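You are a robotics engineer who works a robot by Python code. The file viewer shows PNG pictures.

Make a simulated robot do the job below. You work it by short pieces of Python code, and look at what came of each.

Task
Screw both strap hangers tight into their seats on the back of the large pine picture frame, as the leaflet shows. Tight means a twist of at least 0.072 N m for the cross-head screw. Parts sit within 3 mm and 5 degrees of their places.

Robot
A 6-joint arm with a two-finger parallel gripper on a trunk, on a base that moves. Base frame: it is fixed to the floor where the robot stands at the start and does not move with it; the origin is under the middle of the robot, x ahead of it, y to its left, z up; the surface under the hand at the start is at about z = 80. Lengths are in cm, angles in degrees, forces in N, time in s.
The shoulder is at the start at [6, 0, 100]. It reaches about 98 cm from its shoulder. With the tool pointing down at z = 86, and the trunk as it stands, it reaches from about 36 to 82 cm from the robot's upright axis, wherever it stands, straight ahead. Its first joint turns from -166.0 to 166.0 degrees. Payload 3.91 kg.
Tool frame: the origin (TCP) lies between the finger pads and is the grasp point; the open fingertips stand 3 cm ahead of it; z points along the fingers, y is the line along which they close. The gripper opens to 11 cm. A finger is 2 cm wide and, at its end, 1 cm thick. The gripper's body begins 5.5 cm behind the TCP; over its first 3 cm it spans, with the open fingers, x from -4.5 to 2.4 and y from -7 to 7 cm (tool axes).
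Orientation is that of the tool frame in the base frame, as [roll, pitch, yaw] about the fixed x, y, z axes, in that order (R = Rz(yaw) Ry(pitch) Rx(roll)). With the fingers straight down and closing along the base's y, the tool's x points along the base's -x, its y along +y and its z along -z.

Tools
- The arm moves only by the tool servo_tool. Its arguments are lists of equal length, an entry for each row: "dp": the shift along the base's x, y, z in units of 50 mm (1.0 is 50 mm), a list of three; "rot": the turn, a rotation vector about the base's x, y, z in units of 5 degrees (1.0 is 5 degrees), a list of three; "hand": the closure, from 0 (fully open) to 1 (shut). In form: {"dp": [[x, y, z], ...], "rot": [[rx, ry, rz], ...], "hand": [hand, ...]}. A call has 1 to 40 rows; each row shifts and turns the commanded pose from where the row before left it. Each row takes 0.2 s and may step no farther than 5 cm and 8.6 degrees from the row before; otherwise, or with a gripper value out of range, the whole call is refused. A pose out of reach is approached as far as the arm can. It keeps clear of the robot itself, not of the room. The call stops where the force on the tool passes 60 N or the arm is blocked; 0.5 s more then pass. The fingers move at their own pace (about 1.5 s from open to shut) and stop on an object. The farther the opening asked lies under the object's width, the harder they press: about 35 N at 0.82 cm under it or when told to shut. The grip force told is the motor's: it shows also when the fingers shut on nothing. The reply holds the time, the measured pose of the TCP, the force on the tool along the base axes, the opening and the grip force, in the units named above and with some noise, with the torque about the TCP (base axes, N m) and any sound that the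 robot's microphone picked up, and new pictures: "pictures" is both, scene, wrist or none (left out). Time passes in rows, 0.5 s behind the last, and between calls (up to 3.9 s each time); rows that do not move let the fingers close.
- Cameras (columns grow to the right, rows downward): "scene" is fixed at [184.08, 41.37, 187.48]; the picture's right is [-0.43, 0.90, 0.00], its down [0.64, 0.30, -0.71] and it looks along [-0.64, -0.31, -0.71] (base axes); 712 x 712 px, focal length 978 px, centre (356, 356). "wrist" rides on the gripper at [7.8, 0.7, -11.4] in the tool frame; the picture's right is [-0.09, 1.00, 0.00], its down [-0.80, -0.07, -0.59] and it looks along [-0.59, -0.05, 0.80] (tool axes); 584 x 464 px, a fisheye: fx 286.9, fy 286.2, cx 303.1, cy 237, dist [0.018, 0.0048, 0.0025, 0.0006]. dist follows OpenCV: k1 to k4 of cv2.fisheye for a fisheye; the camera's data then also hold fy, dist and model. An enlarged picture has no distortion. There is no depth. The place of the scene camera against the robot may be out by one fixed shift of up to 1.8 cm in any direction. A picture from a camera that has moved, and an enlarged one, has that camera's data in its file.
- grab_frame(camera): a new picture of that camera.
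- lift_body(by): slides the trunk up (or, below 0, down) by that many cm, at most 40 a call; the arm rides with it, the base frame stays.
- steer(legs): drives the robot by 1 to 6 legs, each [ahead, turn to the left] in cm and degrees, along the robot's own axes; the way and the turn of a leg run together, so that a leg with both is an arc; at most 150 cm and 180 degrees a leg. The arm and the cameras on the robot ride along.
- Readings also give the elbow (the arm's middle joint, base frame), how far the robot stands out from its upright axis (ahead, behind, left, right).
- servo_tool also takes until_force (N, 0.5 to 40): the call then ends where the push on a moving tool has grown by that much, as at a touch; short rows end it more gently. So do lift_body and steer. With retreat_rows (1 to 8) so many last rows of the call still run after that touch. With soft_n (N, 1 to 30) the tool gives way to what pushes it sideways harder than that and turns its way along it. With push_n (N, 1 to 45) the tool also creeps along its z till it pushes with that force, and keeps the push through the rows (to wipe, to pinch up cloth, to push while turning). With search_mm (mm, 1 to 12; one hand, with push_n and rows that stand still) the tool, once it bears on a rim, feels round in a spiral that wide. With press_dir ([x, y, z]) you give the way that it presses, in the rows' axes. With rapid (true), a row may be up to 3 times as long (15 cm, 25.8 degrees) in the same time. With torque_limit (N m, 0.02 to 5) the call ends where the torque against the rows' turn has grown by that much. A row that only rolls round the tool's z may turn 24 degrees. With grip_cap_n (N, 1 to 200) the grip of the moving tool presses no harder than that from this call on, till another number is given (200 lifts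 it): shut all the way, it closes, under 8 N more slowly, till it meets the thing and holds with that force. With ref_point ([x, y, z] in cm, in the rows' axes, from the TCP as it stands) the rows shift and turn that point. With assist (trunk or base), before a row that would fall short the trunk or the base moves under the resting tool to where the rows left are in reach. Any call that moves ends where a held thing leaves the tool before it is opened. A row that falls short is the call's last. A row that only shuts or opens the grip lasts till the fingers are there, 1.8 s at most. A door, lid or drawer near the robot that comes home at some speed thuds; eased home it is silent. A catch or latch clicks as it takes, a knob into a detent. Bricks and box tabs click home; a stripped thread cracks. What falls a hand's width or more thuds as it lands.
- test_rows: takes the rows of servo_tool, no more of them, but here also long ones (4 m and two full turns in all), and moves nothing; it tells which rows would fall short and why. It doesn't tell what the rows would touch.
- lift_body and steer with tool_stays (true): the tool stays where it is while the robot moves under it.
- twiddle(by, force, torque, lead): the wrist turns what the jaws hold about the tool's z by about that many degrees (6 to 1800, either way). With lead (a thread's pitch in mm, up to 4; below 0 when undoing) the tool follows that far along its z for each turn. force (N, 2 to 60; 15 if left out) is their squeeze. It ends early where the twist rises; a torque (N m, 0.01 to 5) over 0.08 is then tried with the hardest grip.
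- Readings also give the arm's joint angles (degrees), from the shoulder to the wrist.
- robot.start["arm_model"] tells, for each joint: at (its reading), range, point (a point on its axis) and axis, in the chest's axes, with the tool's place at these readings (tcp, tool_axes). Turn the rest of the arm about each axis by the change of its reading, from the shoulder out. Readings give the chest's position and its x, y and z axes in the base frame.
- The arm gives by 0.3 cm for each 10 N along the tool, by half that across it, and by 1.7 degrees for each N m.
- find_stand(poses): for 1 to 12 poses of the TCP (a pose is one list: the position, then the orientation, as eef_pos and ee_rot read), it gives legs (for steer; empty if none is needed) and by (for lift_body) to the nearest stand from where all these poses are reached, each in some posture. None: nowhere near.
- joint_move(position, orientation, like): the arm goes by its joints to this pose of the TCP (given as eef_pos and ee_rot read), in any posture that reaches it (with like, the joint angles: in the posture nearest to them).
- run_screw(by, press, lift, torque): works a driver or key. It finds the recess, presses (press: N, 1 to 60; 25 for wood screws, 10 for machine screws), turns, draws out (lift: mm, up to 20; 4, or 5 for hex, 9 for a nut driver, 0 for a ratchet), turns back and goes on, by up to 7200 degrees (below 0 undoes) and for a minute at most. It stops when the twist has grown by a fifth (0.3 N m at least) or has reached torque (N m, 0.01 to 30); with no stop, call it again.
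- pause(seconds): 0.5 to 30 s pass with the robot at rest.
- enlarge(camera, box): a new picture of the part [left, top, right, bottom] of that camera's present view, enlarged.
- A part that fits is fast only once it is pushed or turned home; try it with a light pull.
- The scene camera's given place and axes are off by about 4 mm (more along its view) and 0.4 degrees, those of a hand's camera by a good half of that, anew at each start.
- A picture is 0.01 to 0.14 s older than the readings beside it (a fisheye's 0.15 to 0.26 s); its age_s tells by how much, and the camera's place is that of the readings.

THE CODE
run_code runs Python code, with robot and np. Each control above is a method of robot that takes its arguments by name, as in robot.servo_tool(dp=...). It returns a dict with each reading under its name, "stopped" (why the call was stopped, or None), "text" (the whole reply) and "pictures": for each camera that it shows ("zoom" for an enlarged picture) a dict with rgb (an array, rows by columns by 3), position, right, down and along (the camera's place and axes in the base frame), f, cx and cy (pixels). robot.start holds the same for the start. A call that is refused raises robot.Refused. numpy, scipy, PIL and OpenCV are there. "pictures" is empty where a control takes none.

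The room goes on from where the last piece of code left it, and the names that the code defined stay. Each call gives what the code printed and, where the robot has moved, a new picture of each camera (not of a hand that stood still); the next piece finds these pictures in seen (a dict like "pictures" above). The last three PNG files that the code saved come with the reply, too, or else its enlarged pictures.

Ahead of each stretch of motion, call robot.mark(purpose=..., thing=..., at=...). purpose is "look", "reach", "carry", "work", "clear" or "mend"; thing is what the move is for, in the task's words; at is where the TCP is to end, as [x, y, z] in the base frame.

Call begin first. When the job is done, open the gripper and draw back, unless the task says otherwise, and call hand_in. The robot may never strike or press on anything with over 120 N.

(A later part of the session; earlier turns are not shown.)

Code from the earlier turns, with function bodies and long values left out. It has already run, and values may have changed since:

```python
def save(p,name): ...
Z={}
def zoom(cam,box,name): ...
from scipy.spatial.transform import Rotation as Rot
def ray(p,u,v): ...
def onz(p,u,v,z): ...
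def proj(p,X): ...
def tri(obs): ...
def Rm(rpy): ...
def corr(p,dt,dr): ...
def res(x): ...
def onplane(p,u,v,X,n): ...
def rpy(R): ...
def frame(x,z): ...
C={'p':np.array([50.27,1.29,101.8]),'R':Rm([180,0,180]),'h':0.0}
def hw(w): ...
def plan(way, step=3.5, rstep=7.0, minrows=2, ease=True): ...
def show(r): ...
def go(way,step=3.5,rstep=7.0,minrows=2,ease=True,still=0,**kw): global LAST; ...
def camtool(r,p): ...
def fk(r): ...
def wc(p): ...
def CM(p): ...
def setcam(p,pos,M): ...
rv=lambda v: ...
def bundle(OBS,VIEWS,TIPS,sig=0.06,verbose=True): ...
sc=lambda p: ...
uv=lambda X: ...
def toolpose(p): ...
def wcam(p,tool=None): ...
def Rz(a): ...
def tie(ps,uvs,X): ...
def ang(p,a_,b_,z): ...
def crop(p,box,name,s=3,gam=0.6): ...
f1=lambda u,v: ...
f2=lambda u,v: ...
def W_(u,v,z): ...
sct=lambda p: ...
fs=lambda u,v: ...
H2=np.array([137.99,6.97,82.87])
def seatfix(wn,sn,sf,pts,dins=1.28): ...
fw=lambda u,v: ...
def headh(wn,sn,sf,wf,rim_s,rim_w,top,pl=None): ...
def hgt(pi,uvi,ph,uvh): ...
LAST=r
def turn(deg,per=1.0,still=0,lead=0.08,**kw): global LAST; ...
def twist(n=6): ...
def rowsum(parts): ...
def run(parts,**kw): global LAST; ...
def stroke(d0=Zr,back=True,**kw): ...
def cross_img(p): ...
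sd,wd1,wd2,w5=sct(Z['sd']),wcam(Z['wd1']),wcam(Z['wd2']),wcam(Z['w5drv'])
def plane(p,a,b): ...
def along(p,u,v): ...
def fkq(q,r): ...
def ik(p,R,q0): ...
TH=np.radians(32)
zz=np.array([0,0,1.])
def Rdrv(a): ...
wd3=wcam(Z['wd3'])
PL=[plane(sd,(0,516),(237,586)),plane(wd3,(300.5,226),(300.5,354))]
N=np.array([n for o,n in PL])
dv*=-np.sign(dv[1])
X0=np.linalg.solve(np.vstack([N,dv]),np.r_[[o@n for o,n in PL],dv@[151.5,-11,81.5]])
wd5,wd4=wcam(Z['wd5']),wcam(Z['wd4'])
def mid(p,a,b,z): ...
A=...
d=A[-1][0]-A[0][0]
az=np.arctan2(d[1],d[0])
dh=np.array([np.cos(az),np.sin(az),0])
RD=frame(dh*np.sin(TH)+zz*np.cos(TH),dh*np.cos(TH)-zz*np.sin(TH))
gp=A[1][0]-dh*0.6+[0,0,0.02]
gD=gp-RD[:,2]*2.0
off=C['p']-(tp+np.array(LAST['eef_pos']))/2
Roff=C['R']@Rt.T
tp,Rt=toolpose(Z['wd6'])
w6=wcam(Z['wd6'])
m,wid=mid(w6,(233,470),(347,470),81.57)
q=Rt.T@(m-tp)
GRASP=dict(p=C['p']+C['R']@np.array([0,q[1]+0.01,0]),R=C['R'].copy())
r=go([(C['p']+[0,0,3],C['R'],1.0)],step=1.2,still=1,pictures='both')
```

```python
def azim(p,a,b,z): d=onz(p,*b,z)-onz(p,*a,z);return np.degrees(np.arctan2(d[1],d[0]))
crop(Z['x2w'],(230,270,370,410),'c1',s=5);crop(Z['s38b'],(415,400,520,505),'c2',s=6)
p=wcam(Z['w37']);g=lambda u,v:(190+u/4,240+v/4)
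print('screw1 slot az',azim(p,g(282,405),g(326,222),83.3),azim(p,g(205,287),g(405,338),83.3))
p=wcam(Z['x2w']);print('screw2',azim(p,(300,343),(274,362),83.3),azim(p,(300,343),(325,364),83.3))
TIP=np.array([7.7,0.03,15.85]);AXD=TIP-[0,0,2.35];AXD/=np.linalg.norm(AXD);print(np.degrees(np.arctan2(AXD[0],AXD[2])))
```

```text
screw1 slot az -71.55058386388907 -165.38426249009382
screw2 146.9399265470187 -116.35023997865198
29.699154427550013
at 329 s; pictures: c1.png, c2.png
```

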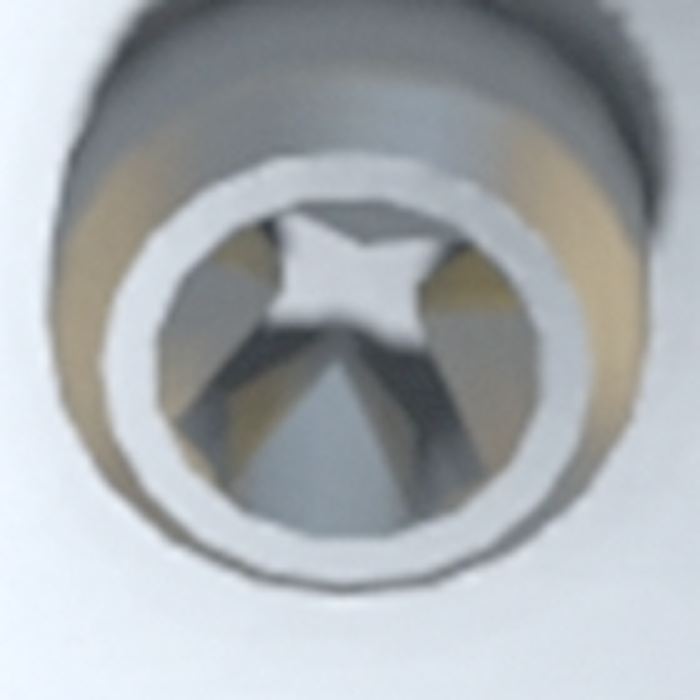

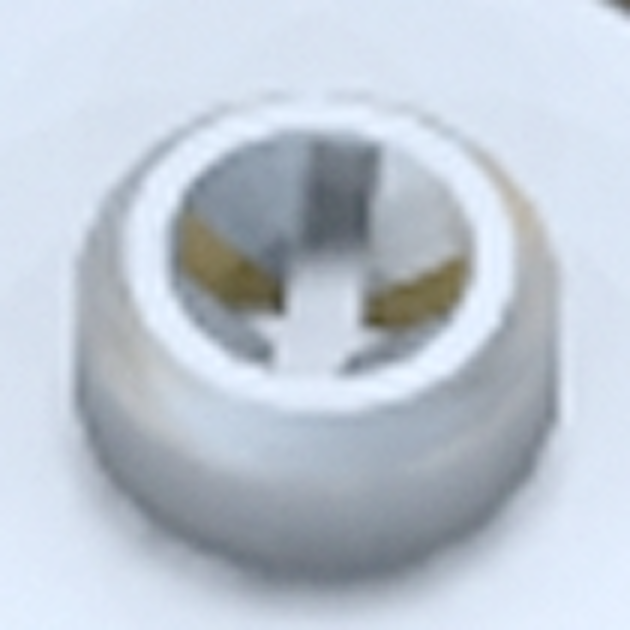

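```python
g=lambda u,v:(230+u/5,270+v/5);print(azim(p,g(347,368),g(203,455),83.3),azim(p,g(347,368),g(452,497),83.3))
def Rpose(a,pitch=90,ax=None):
    # driver points along azimuth a when level, then is pitched down; camera side ends toward azimuth a
    ax=AXD if ax is None else ax
    h=np.array([np.cos(np.radians(a)),np.sin(np.radians(a)),0]);t=np.radians(pitch)
    d=h*np.cos(t)-zz*np.sin(t);up=h*np.sin(t)+zz*np.cos(t)
    return frame(up,d)@frame([1,0,0],ax).T
def bytip(T,R): return np.array(T)-R@TIP
tip0=C['p']+C['R']@TIP;print(uv(tip0),tip0[2])
HT2=np.array([137.85,7.0,83.3])
def mk(lst): return [(bytip(T,R),R,1.0) for T,R in lst]
way=mk([(W_(110,-37,87.5),Rpose(-86,16)),(W_(107,-30,89),Rpose(-98,42)),(W_(101,-23,89),Rpose(-115,68)),(W_(94,-18.5,87.5),Rpose(-132,87)),(HT2+[0,0,2.6],Rpose(-135)),(HT2+[0,0,1.0],Rpose(-135))])
HP=np.array([[7.8+3,0,-11.4],[9,2.5,-9],[9,-2.5,-9],[2.4,7,-5.5],[2.4,-7,-5.5],[-4.5,0,-5.5],[0,3.5,3],[0,-3.5,3],[6,0,-20],list(TIP)])
def leafdist(X):
    u,v=uv(X);z=X[2];a=np.array([-32.5,80]);b=np.array([-47.5,106.3]);t=np.clip(((np.array([v,z])-a)@(b-a))/((b-a)@(b-a)),0,1)
    return np.hypot(np.linalg.norm(np.array([v,z])-a-t*(b-a)),max(60.5-u,u-103,0))
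def check(way,**kw):
    rows=plan(way,**kw);p_,R_=C['p'].copy(),C['R'].copy();q=LAST['joint angles'];out=[]
    for dp,ro in zip(rows['dp'],rows['rot']):
        p_=p_+np.array(dp)*5;R_=rv(np.array(ro)*5)@R_;Xs=p_+HP@R_.T;q,e=ik(p_,R_,q);out.append((round(min(leafdist(X) for X in Xs),1),round(Xs[:,2].min(),1),q.tolist(),e))
    for o in out[::3]+out[-1:]:print(o)
    print(len(out),robot.test_rows(**rows)['text'])
check(way,step=2.5,rstep=6)
```

```text
141.72974647420625 -127.126473888167
[111.341 -43.898] 83.7900979916796
(np.float64(4.5), np.float64(84.1), [-78.0, 59.0, 0.0, 69.0, -83.0, 39.0, -68.0], 0.0)
(np.float64(7.7), np.float64(86.5), [-80.0, 52.0, 0.0, 70.0, -61.0, 42.0, -86.0], 0.0)
(np.float64(6.1), np.float64(87.9), [-80.0, 50.0, 0.0, 59.0, -34.0, 56.0, -106.0], 0.0)
(np.float64(7.8), np.float64(88.9), [-79.0, 56.0, 0.0, 36.0, -16.0, 80.0, -114.0], 0.0)
(np.float64(10.0), np.float64(88.6), [-74.0, 59.0, 0.0, 26.0, -2.0, 94.0, -111.0], 0.0)
(np.float64(13.4), np.float64(88.5), [-68.0, 53.0, 0.0, 36.0, 12.0, 94.0, -105.0], 0.0)
(np.float64(15.7), np.float64(87.5), [-61.0, 42.0, 0.0, 59.0, 25.0, 85.0, -105.0], 0.0)
(np.float64(14.2), np.float64(84.3), [-58.0, 40.0, 0.0, 70.0, 30.0, 78.0, -109.0], 0.0)
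(np.float64(14.2), np.float64(84.3), [-58.0, 40.0, 0.0, 70.0, 30.0, 78.0, -109.0], 0.0)
22 every row is in reach
at 329 s; pictures: scene, wrist
```

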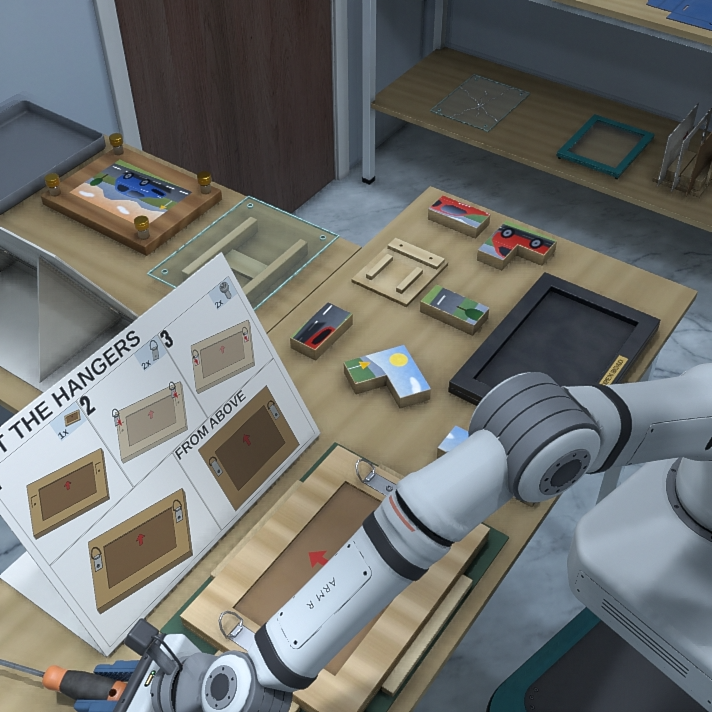

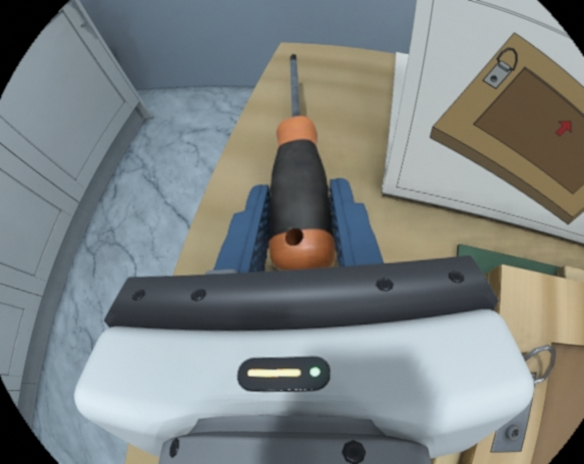

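```python
A2=-143
way=mk([(W_(110,-36,87),Rpose(-87,16)),(W_(106,-27,88),Rpose(-101,42)),(W_(100,-20.5,88),Rpose(-121,68)),(W_(94,-18.3,87),Rpose(-140,87)),(HT2+[0,0,2.4],Rpose(A2)),(HT2+[0,0,1.0],Rpose(A2))])
robot.mark(purpose='carry',thing='screwdriver',at=way[-1][0].tolist())
r=go(way,step=2.5,rstep=6,still=2,pictures='both')
zoom('wrist',[265,25,325,85],'t1w');zoom('scene',[228,612,288,672],'t1s');zoom('scene',[180,500,340,680],'t1b');
```

```text
t 333.8 stop None pos [136.88, 6.28, 102.12] rot [-179.5, 29.7, -142.7] F [-0.5, -0.5, -1.4] T [-0.06, -0.01, 0.02] w 3.25 gf 34.9 q [-57.6, 37.1, 0.0, 73.9, 31.3, 73.1, -103.5]
  err [-0.037 -0.023  0.237] [-0.257 -0.196  0.115]
at 334 s; pictures: scene, wrist, t1w.png, t1s.png, t1b.png
```

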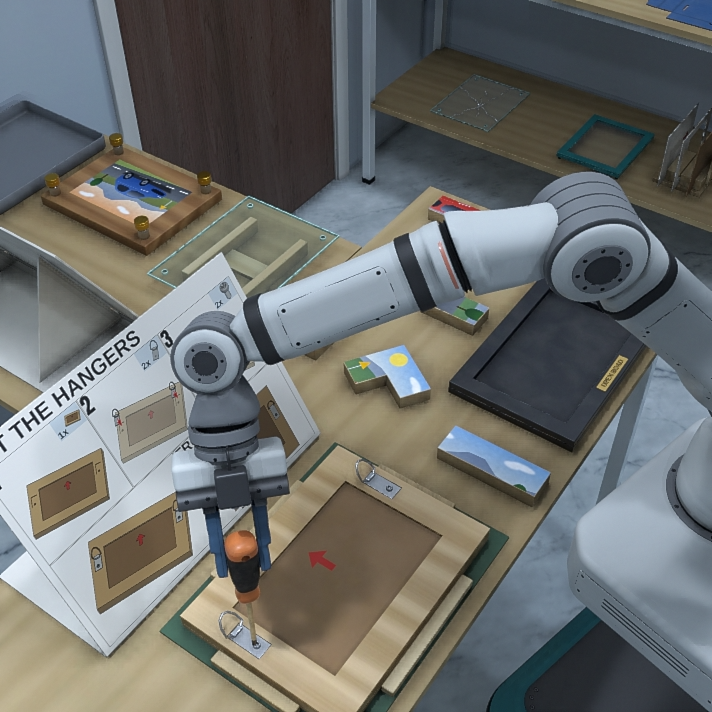

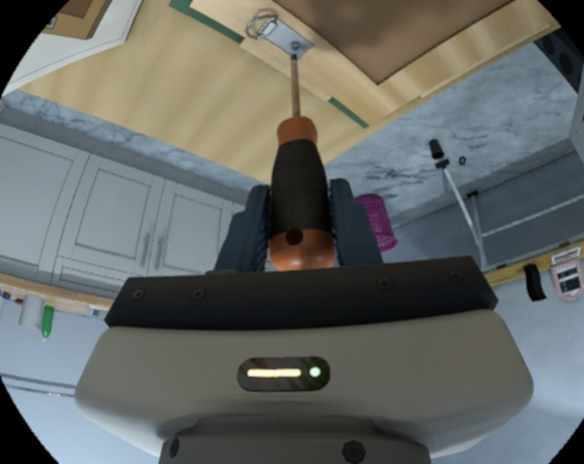

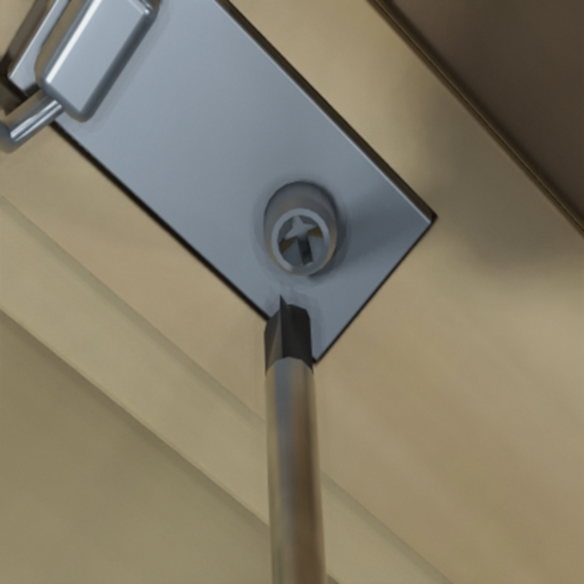

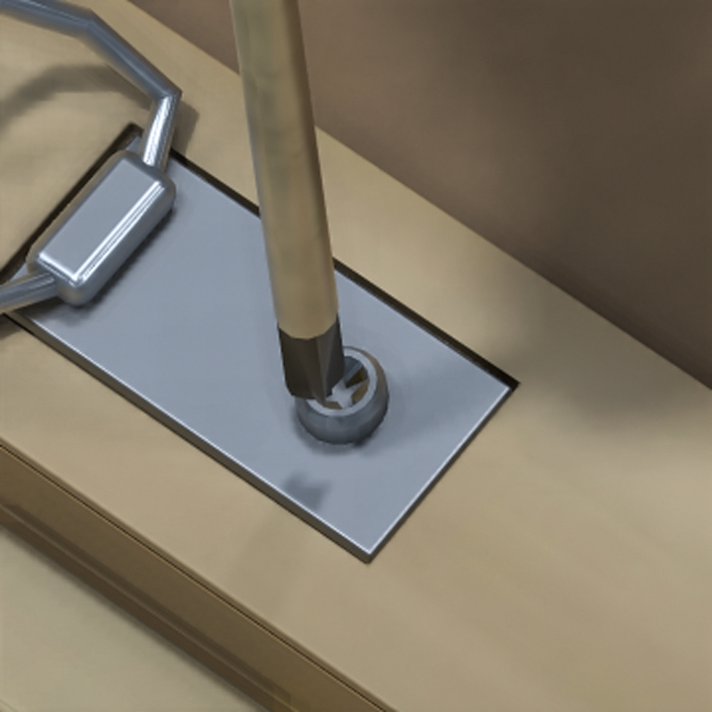

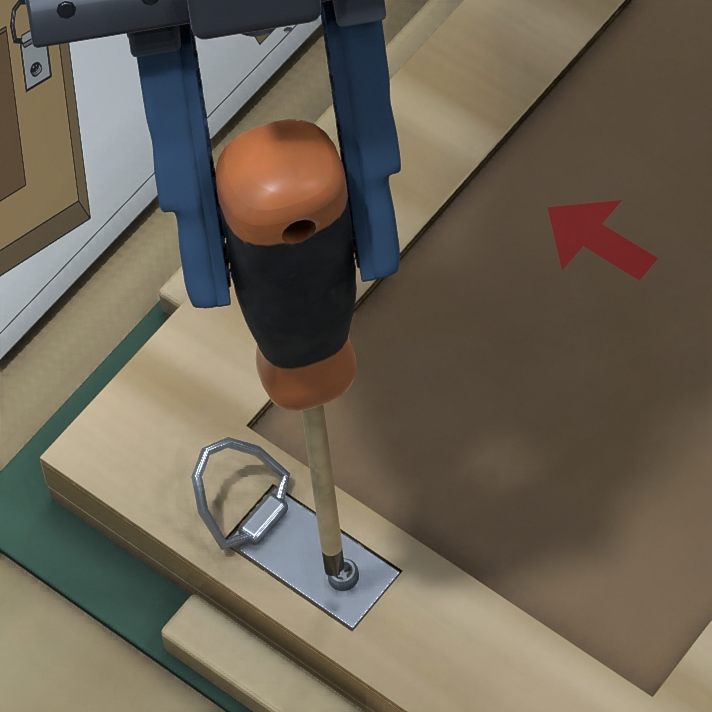

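```python
crop(Z['t1w'],(230,190,370,400),'c1',s=4);crop(Z['t1s'],(260,300,410,460),'c2',s=5)
tp,Rt=toolpose(Z['t1w']);pw=wcam(Z['t1w']);print(tp,rpy(Rt))
ps=sct(Z['t1s'])
S_,e=tri([(ps,343,383),(pw,301,241)]);print('screw',S_,e)
ps,e=tie(Z['t1s'],(343,383),onz(pw,301,241,S_[2]));S_=onz(pw,301,241,S_[2])
print('corner',tri([(ps,511,383),(pw,430,221)]))
B_,e=tri([(ps,308.5,323.5),(pw,289.5,371.5)]);print('tip base',B_,e,Rt.T@(B_-tp))
print('axis',Rt@AXD, 'grip pt',tp+Rt@[0,0,2.35])
```

```text
[137.056   6.262 102.185] [-179.624   29.817 -142.61 ]
screw [137.841   7.002  83.325] [0.004, 0.004]
corner (array([136.972,   8.365,  82.971]), [0.005, 0.005])
tip base [138.282   7.042  85.228] [0.004, 0.004] [ 7.175 -0.022 15.433]
axis [ 0.004 -0.002 -1.   ] grip pt [137.994   6.959 100.147]
at 334 s; pictures: c1.png, c2.png
```

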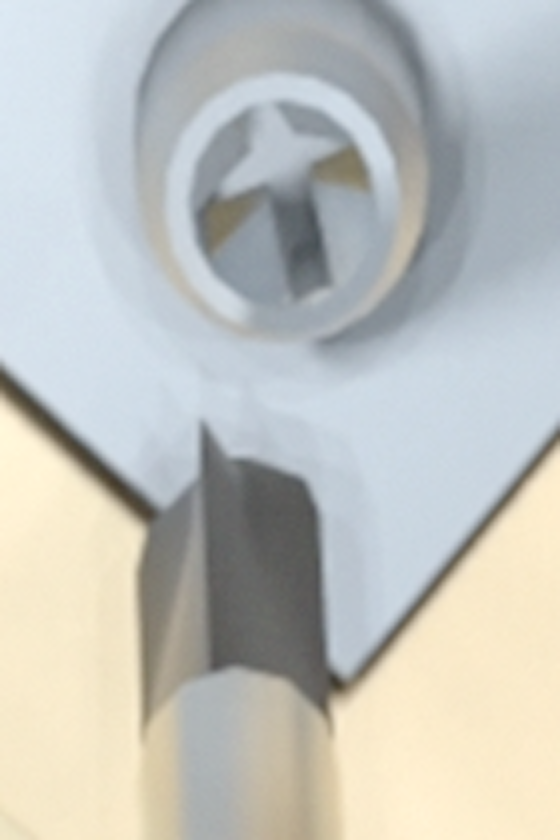

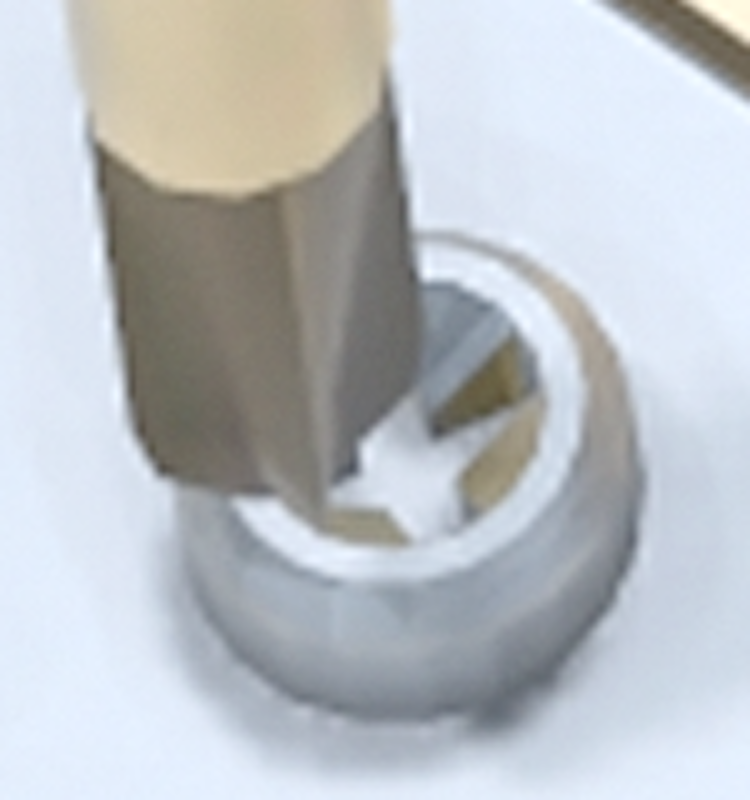

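```python
E_,e=tri([(ps,317,387),(pw,287,317)]);print('end',E_,e,Rt.T@(E_-tp))
Bt=Rt.T@(B_-tp);AXD=Bt-[0,0,2.35];AXD/=np.linalg.norm(AXD);LT=(Rt.T@(E_-tp)-Bt)@AXD;TIP=Bt+AXD*LT;print(LT,TIP)
def tipmove(d,Q=np.eye(3),R_true=None):
    # commanded pose after shifting the tip by d and turning by Q about it
    R=Q@C['R'];return (C['p']+C['R']@TIP+np.array(d)-R@TIP,R,1.0)
tipw=tp+Rt@TIP;ax=Rt@AXD;c=np.cross(ax,-zz);Q=rv(np.degrees(c));print(tipw,ax,np.degrees(c))
d=S_+[0,0,0.3]-tipw;print(d)
robot.mark(purpose='work',thing='screwdriver on the second cross-head screw',at=(C['p']+d+[0,0,-0.6]).tolist())
r=go([tipmove(d*[1,1,0.5],Q),tipmove(d,Q)],step=0.25,rstep=1,ease=False,still=2,until_force=3,pictures='both')
zoom('wrist',[265,25,325,85],'t2w');zoom('scene',[228,612,288,672],'t2s');crop(Z['t2w'],(220,220,360,400),'c1',s=4);crop(Z['t2s'],(270,280,420,460),'c2',s=4)
```

```text
end [138.318   7.06   84.086] [0.005, 0.005] [ 7.709 -0.023 16.443]
1.142463365463644 [ 7.725 -0.024 16.435]
[138.304   7.05   84.086] [ 0.019  0.006 -1.   ] [-0.324  1.105  0.   ]
[-0.466 -0.045 -0.46 ]
t 335.0 stop None pos [136.82, 6.47, 101.54] rot [179.9, 29.0, -142.9] F [0.8, -0.3, -0.4] T [0.01, -0.04, -0.04] w 3.25 gf 34.1 q [-57.8, 37.2, 0.0, 74.4, 30.5, 72.7, -103.2]
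  err [0.019 0.109 0.094] [ 0.063 -0.427  0.212]
at 335 s; pictures: scene, wrist, t2s.png, c1.png, c2.png
```

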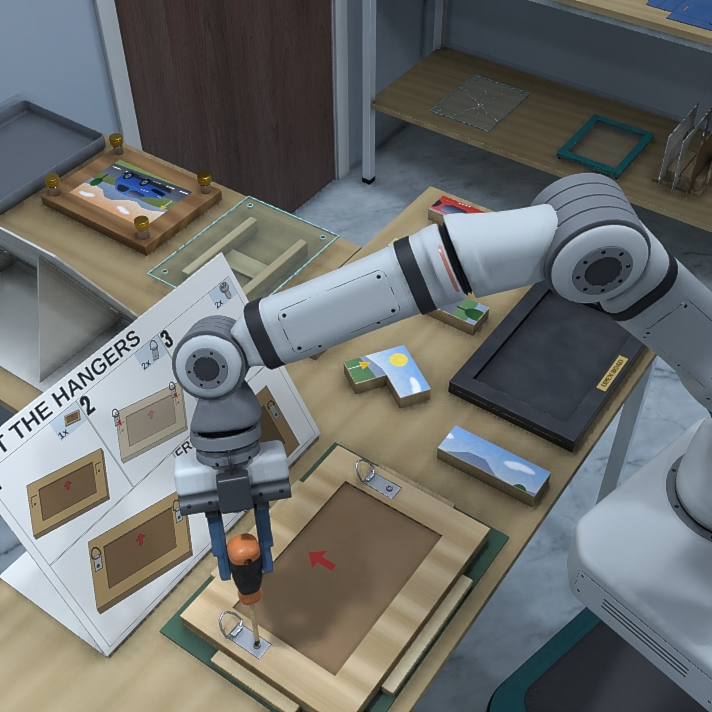

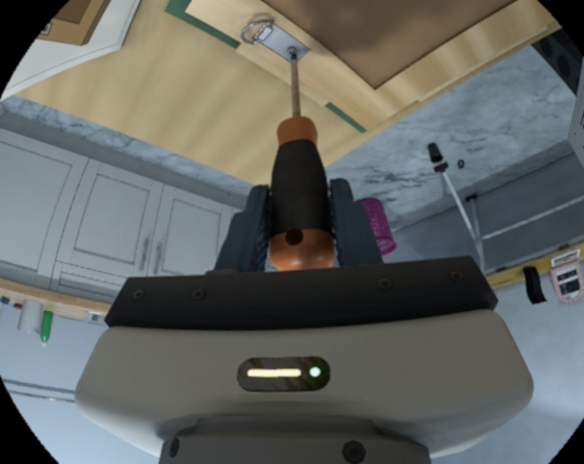

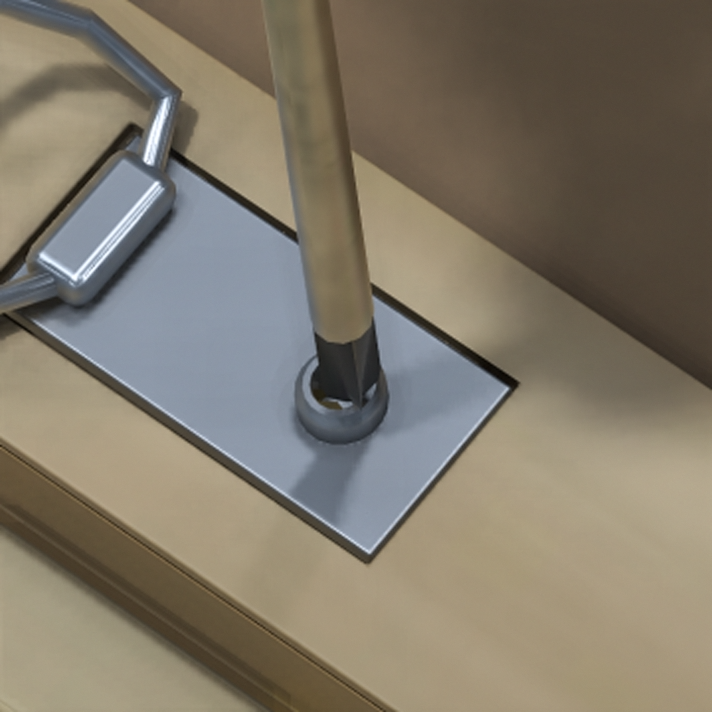

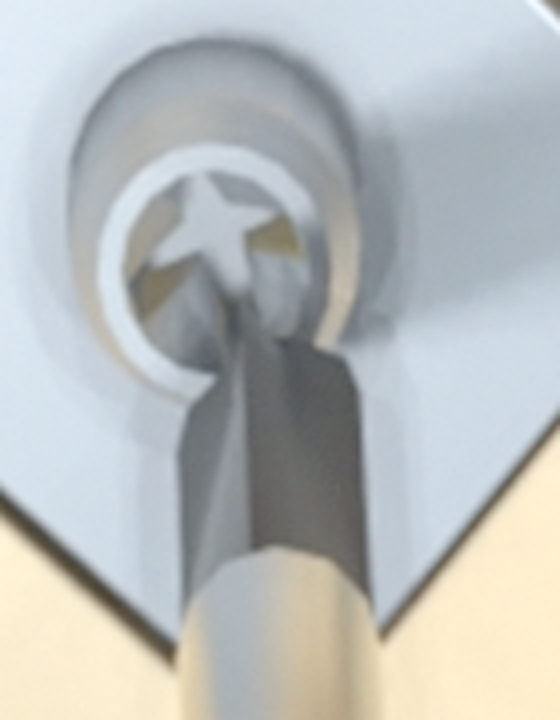

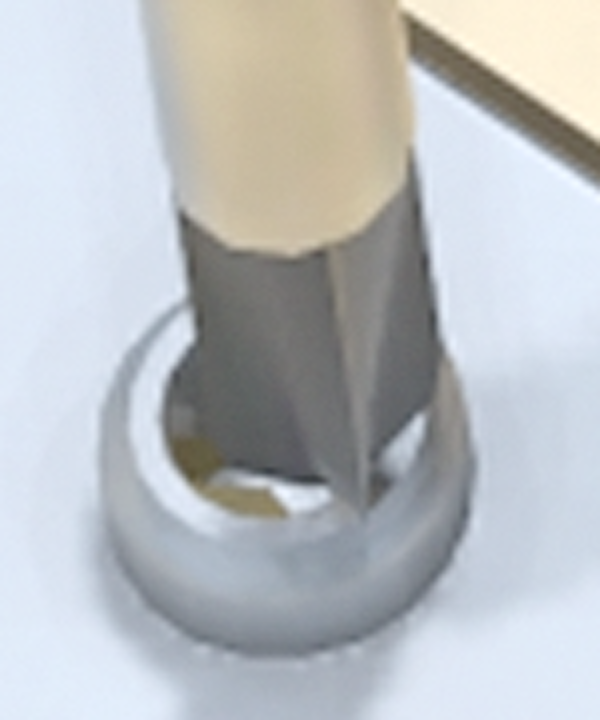

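```python
def tipoff(wn,sn,sw,ss,bs,bw=(289.5,371.5),zs=83.32):
    tp,Rt=toolpose(Z[wn]);pw=wcam(Z[wn]);S_=onz(pw,*sw,zs);ps,e=tie(Z[sn],ss,S_)
    B_,e=tri([(ps,*bs),(pw,*bw)]);E_=B_+Rt@AXD*LT;print('screw',S_,'base',B_,e,'in tool',Rt.T@(B_-tp),'axis',Rt@AXD,'screw-end',S_-E_);return S_-E_
d=tipoff('t2w','t2s',(273,288),(343,383),(344,326.8))
assert np.hypot(d[0],d[1])<0.3
r=go([tipmove([d[0],d[1],0]),tipmove([d[0],d[1],d[2]-0.6])],step=0.1,ease=False,until_force=4,pictures='both')
zoom('wrist',[265,25,325,85],'t3w');zoom('scene',[228,612,288,672],'t3s');crop(Z['t3w'],(220,230,360,410),'c1',s=4);crop(Z['t3s'],(270,280,420,460),'c2',s=4)
```

```text
screw [137.711   6.907  83.32 ] base [137.792   7.108  84.701] [0.026, 0.026] in tool [ 7.178 -0.043 15.329] axis [ 0.003  0.005 -1.   ] screw-end [-0.084 -0.207 -0.239]
t 337.3 stop stopped in row 9: the force on the tool changed by as much as was asked; the commanded pose now lies on the row's line, as far along as the tool got pos [136.69, 6.19, 101.31] rot [-179.9, 29.0, -142.8] F [-0.4, -0.4, 1.5] T [0.0, -0.02, -0.02] w 3.25 gf 33.9 q [-57.6, 37.3, 0.0, 74.6, 30.6, 72.2, -103.6]
clock: 337.3
eef_pos: [136.69, 6.19, 101.31]
ee_rot: [-179.9, 29.0, -142.8]
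ft_force: [-0.4, -0.4, 1.5]
ft_torque: [0.0, -0.02, -0.02]
grip_width: 3.25
grip_force: 33.9
joint angles: [-57.6, 37.3, 0.0, 74.6, 30.6, 72.2, -103.6]
elbow: [108.6, 29.78, 129.55]
joints allow a turn about the tool's z of: [270.0, -70.0]
trunk travel left (down, up): [-42.5, 18.5]
robot x, y, heading: [95.77, 57.89, -113.6]
stands out: [46.4, 26.0, 62.7, 26.3]
chest position: [95.8, 57.9, 99.98]
chest axes: [[-0.3964, -0.9181, -0.0001], [0.9181, -0.3964, -0.0001], [0.0, -0.0001, 1.0]]
stopped in row 9: the force on the tool changed by as much as was asked; the commanded pose now lies on the row's line, as far along as the tool got
  err [0. 0. 0.] [0. 0. 0.]
at 337 s; pictures: scene, wrist, t3s.png, c1.png, c2.png
```

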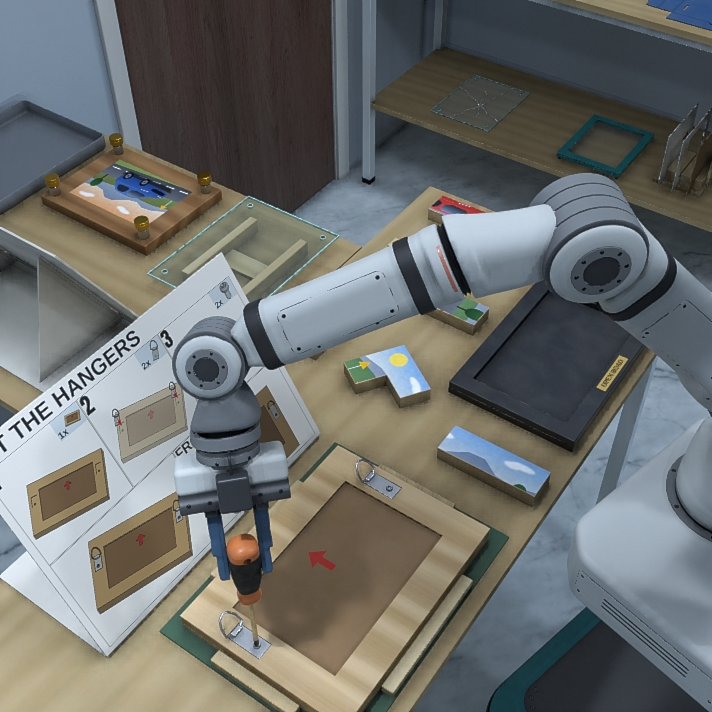

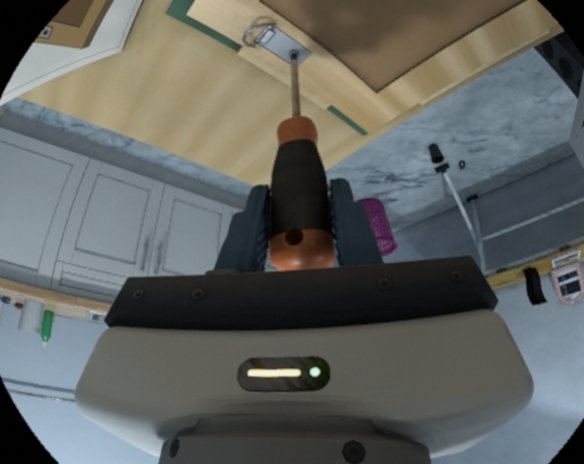

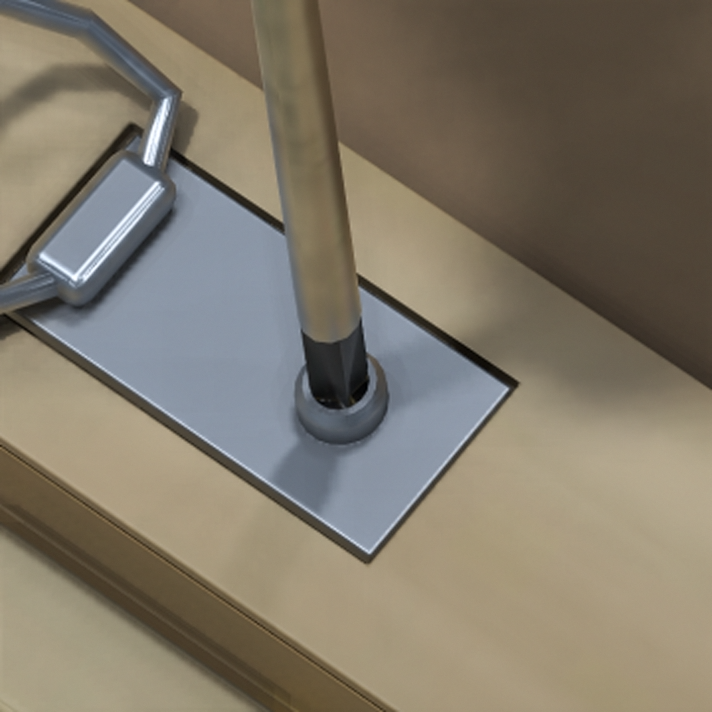

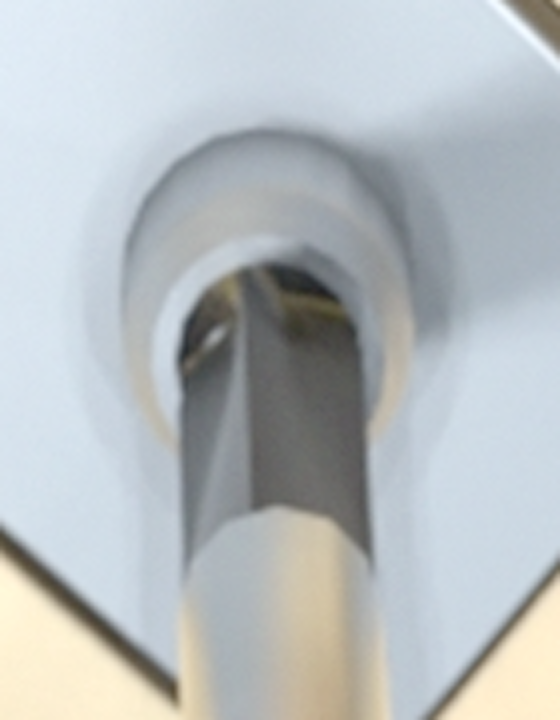

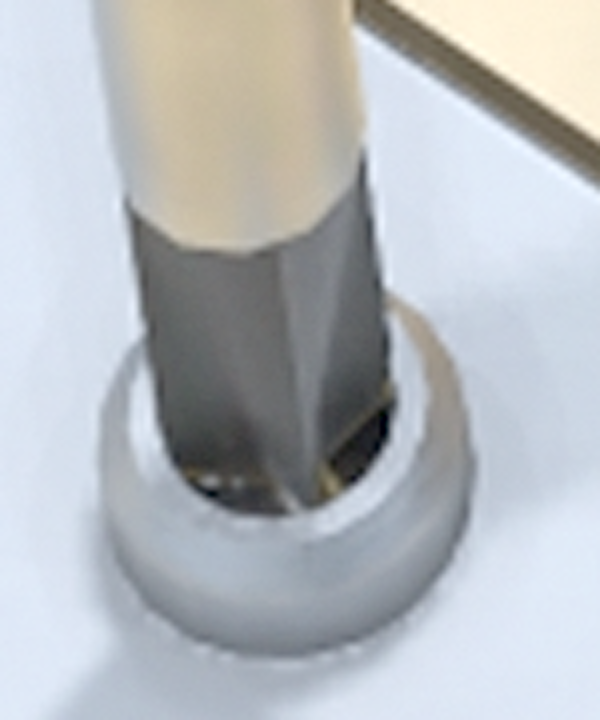

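```python
C['R']=Rot.from_matrix([Rm([179.9,29.0,-142.9]),Rm([-179.9,29.0,-142.8]),toolpose(Z['t3w'])[1]]).mean().as_matrix()
r=robot.servo_tool(dp=[[0,0,0]]*8,rot=[[0,0,0]]*8,hand=[1.0]*8,push_n=8,press_dir=[0,0,-1],pictures='both');LAST=r;show(r);print(r['text'])
zoom('wrist',[265,25,325,85],'t4w');zoom('scene',[228,612,288,672],'t4s');crop(Z['t4w'],(220,230,360,410),'c1',s=4);crop(Z['t4s'],(270,280,420,460),'c2',s=4)
```

```text
t 339.1 stop None pos [136.7, 6.33, 101.18] rot [-179.9, 29.3, -142.8] F [-0.1, 0.1, 5.8] T [0.07, -0.08, 0.05] w 3.25 gf 34.1 q [-57.5, 37.4, 0.0, 74.7, 30.9, 72.2, -103.9]
clock: 339.1
eef_pos: [136.7, 6.33, 101.18]
ee_rot: [-179.9, 29.3, -142.8]
ft_force: [-0.1, 0.1, 5.8]
mean force: [-0.12, 0.1, 6.2]
ft_torque: [0.07, -0.08, 0.05]
grip_width: 3.25
grip_force: 34.1
joint angles: [-57.5, 37.4, 0.0, 74.7, 30.9, 72.2, -103.9]
elbow: [108.58, 29.46, 129.52]
joints allow a turn about the tool's z of: [270.0, -60.0]
trunk travel left (down, up): [-42.5, 18.5]
robot x, y, heading: [95.77, 57.89, -113.6]
stands out: [46.5, 26.0, 62.6, 26.3]
chest position: [95.63, 57.85, 100.08]
chest axes: [[-0.3964, -0.9181, 0.0002], [0.9181, -0.3964, 0.0004], [-0.0003, 0.0003, 1.0]]
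at 339 s; pictures: scene, wrist, t4s.png, c1.png, c2.png
```

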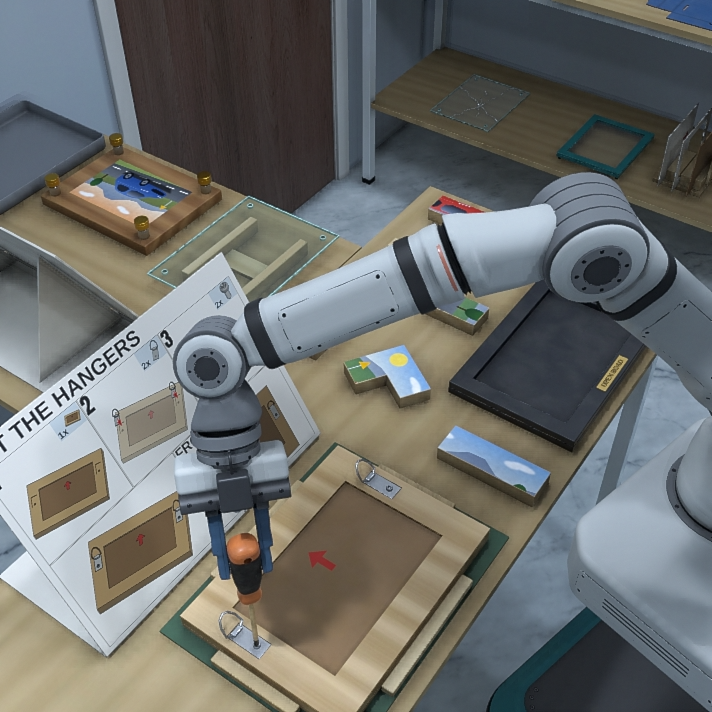

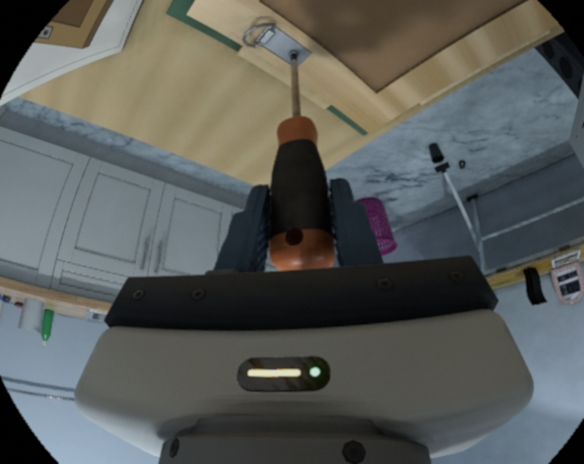

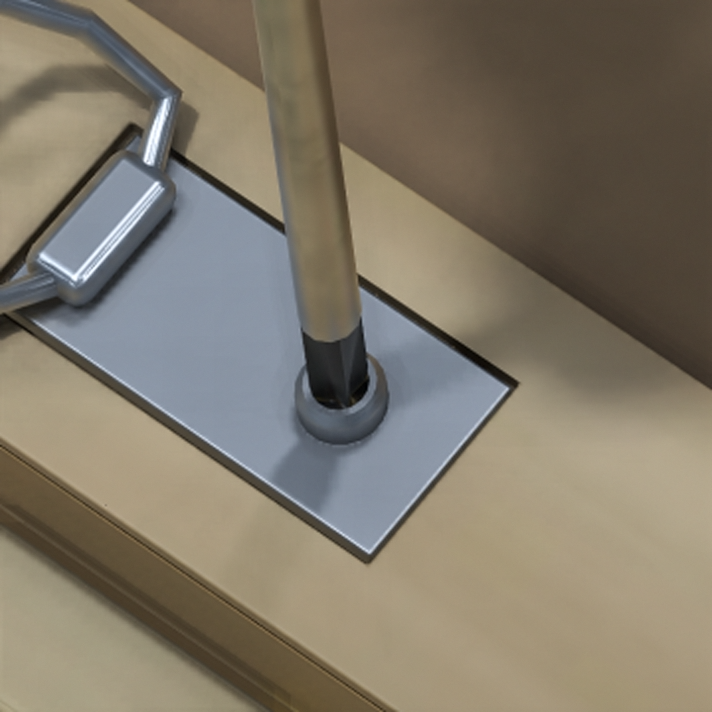

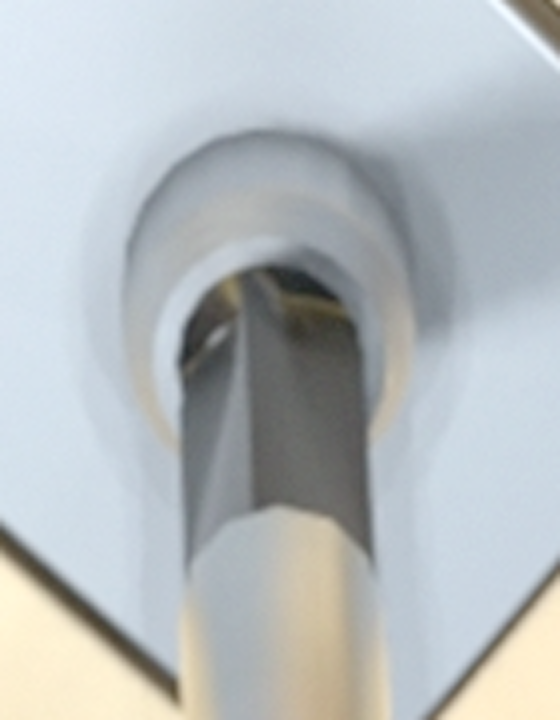

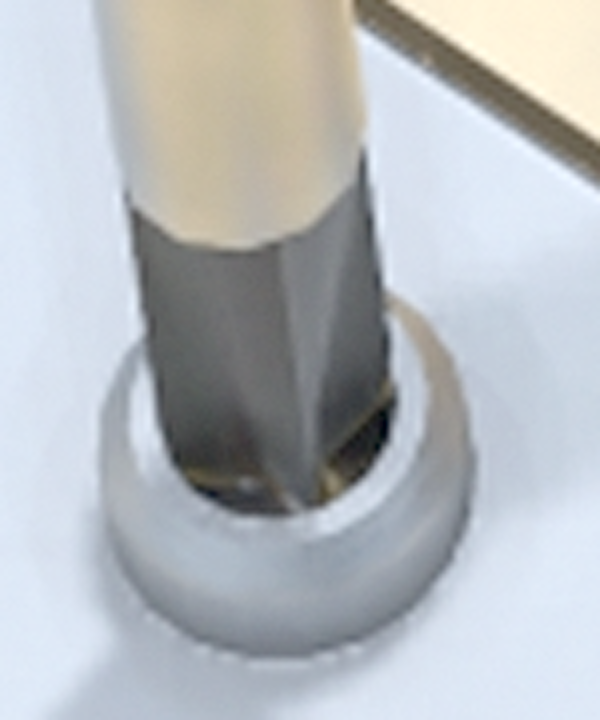

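```python
def drive(deg,per=1.0,lim=0.13,push=10,**kw):
    global LAST
    n=int(round(deg/per));ref=Rm(LAST['ee_rot'])@TIP
    r=robot.servo_tool(dp=[[0,0,0]]*n,rot=[[0,0,-per/5]]*n,hand=[1.0]*n,push_n=push,press_dir=[0,0,-1],ref_point=ref.tolist(),torque_limit=lim,**kw);LAST=r;show(r)
    ref=Rm(r['ee_rot'])@TIP;print('  twist about shaft',round(r['ft_torque'][2]-np.cross(ref/100,r['ft_force'])[2],3),[l for l in r['text'].split('\n') if 'sound' in l or 'heard' in l or 'crack' in l])
    C.update(p=np.array(r['eef_pos']),R=Rm(r['ee_rot']));return r
def pics(n,sbox=[228,612,288,672],sc_=(270,280,420,460)):
    zoom('wrist',[265,25,325,85],n+'w');zoom('scene',sbox,n+'s');crop(Z[n+'w'],(220,230,360,410),'c1',s=4);crop(Z[n+'s'],sc_,'c2',s=4)
r=drive(20,pictures='both');print(r['text']);pics('t5')
```

```text
t 345.7 stop None pos [136.6, 6.65, 101.17] rot [-179.8, 29.2, -162.5] F [-1.1, -0.3, 9.9] T [-0.06, -0.05, 0.06] w 3.25 gf 34.7 q [-58.1, 31.8, 0.0, 84.4, 32.9, 58.8, -88.7]
  twist about shaft 0.06 []
clock: 345.7
eef_pos: [136.6, 6.65, 101.17]
ee_rot: [-179.8, 29.2, -162.5]
ft_force: [-1.1, -0.3, 9.9]
ft_torque: [-0.06, -0.05, 0.06]
grip_width: 3.25
grip_force: 34.7
joint angles: [-58.1, 31.8, 0.0, 84.4, 32.9, 58.8, -88.7]
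elbow: [107.02, 32.1, 131.81]
joints allow a turn about the tool's z of: [260.0, -80.0]
trunk travel left (down, up): [-42.5, 18.5]
robot x, y, heading: [95.77, 57.89, -113.6]
stands out: [43.7, 26.0, 61.2, 26.3]
chest position: [95.62, 57.87, 100.07]
chest axes: [[-0.3964, -0.9181, 0.0003], [0.9181, -0.3964, 0.0006], [-0.0004, 0.0005, 1.0]]
at 346 s; pictures: scene, wrist, t5s.png, c1.png, c2.png
```

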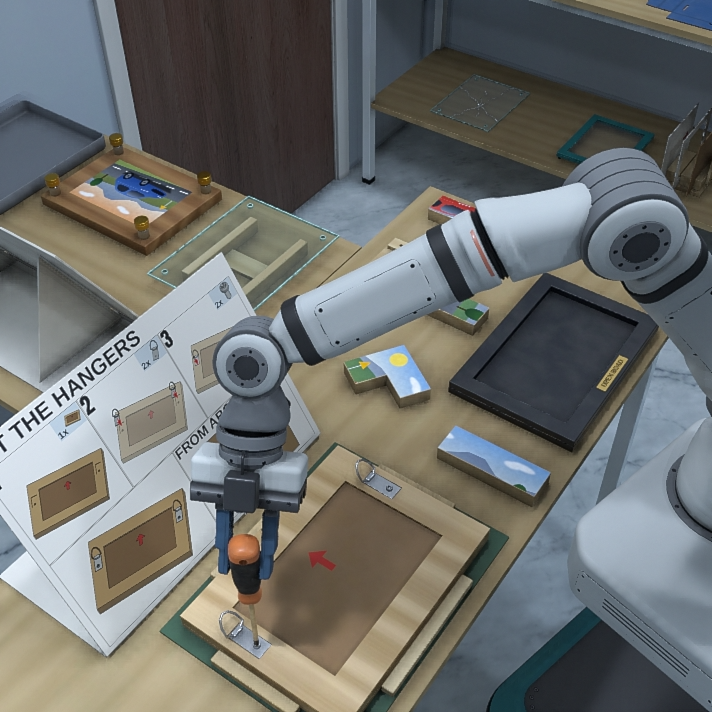

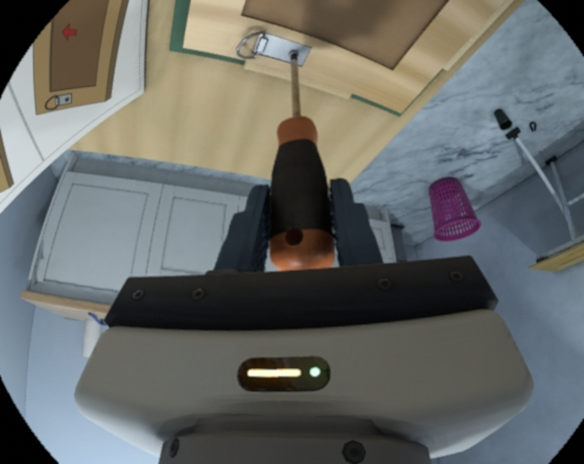

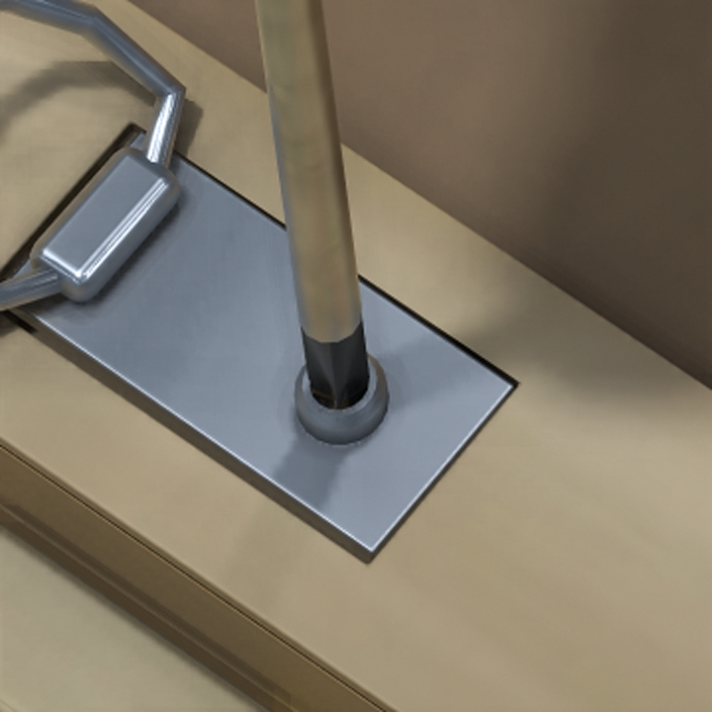

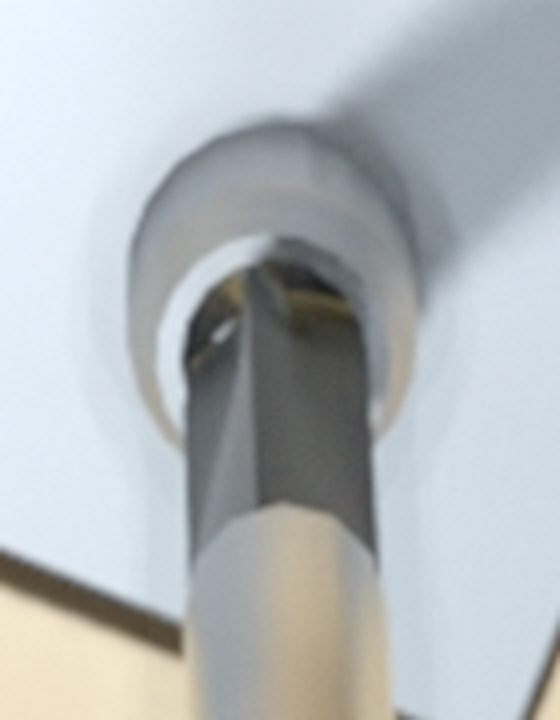

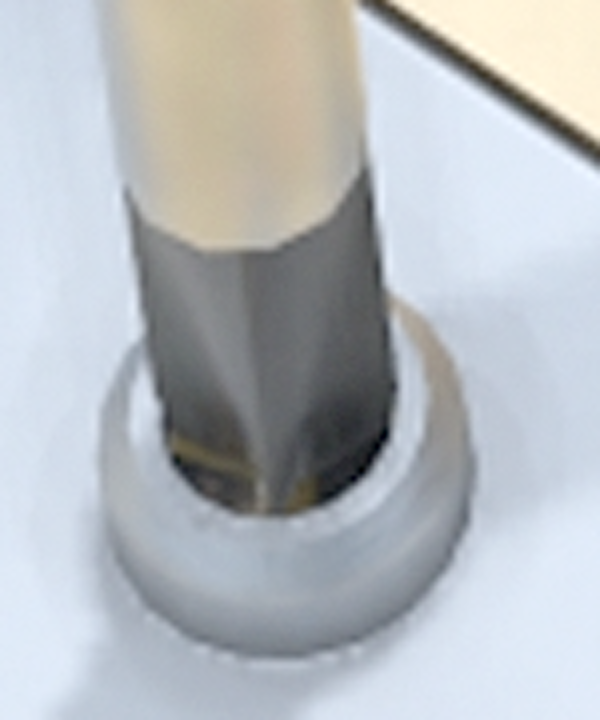

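```python
def tw(r): ref=Rm(r['ee_rot'])@TIP;return r['ft_torque'][2]-np.cross(ref/100,r['ft_force'])[2]
def hold(n=4):
    global LAST
    o=[]
    for i in range(n): LAST=robot.pause(seconds=0.5);o.append(tw(LAST))
    print('held twist',np.round(o,3),round(np.mean(o),3),LAST['mean force']);return np.mean(o)
hold(3)
r=drive(8,lim=0.09,pictures='both');hold(3);pics('t6')
```

```text
held twist [ 0.032  0.043 -0.003] 0.024 [-0.49, -0.67, 9.91]
t 348.4 stop stopped in row 3: the torque grew by the amount asked; the commanded pose is now the measured one pos [136.45, 6.74, 101.29] rot [-179.5, 29.1, -164.7] F [-0.3, 0.7, 1.8] T [0.14, 0.11, 0.05] w 3.25 gf 34.4 q [-58.3, 30.9, 0.0, 85.7, 32.8, 57.1, -87.1]
  twist about shaft 0.041 []
held twist [0.074 0.04  0.046] 0.053 [-0.03, 0.73, 0.12]
at 350 s; pictures: scene, wrist, t6s.png, c1.png, c2.png
```

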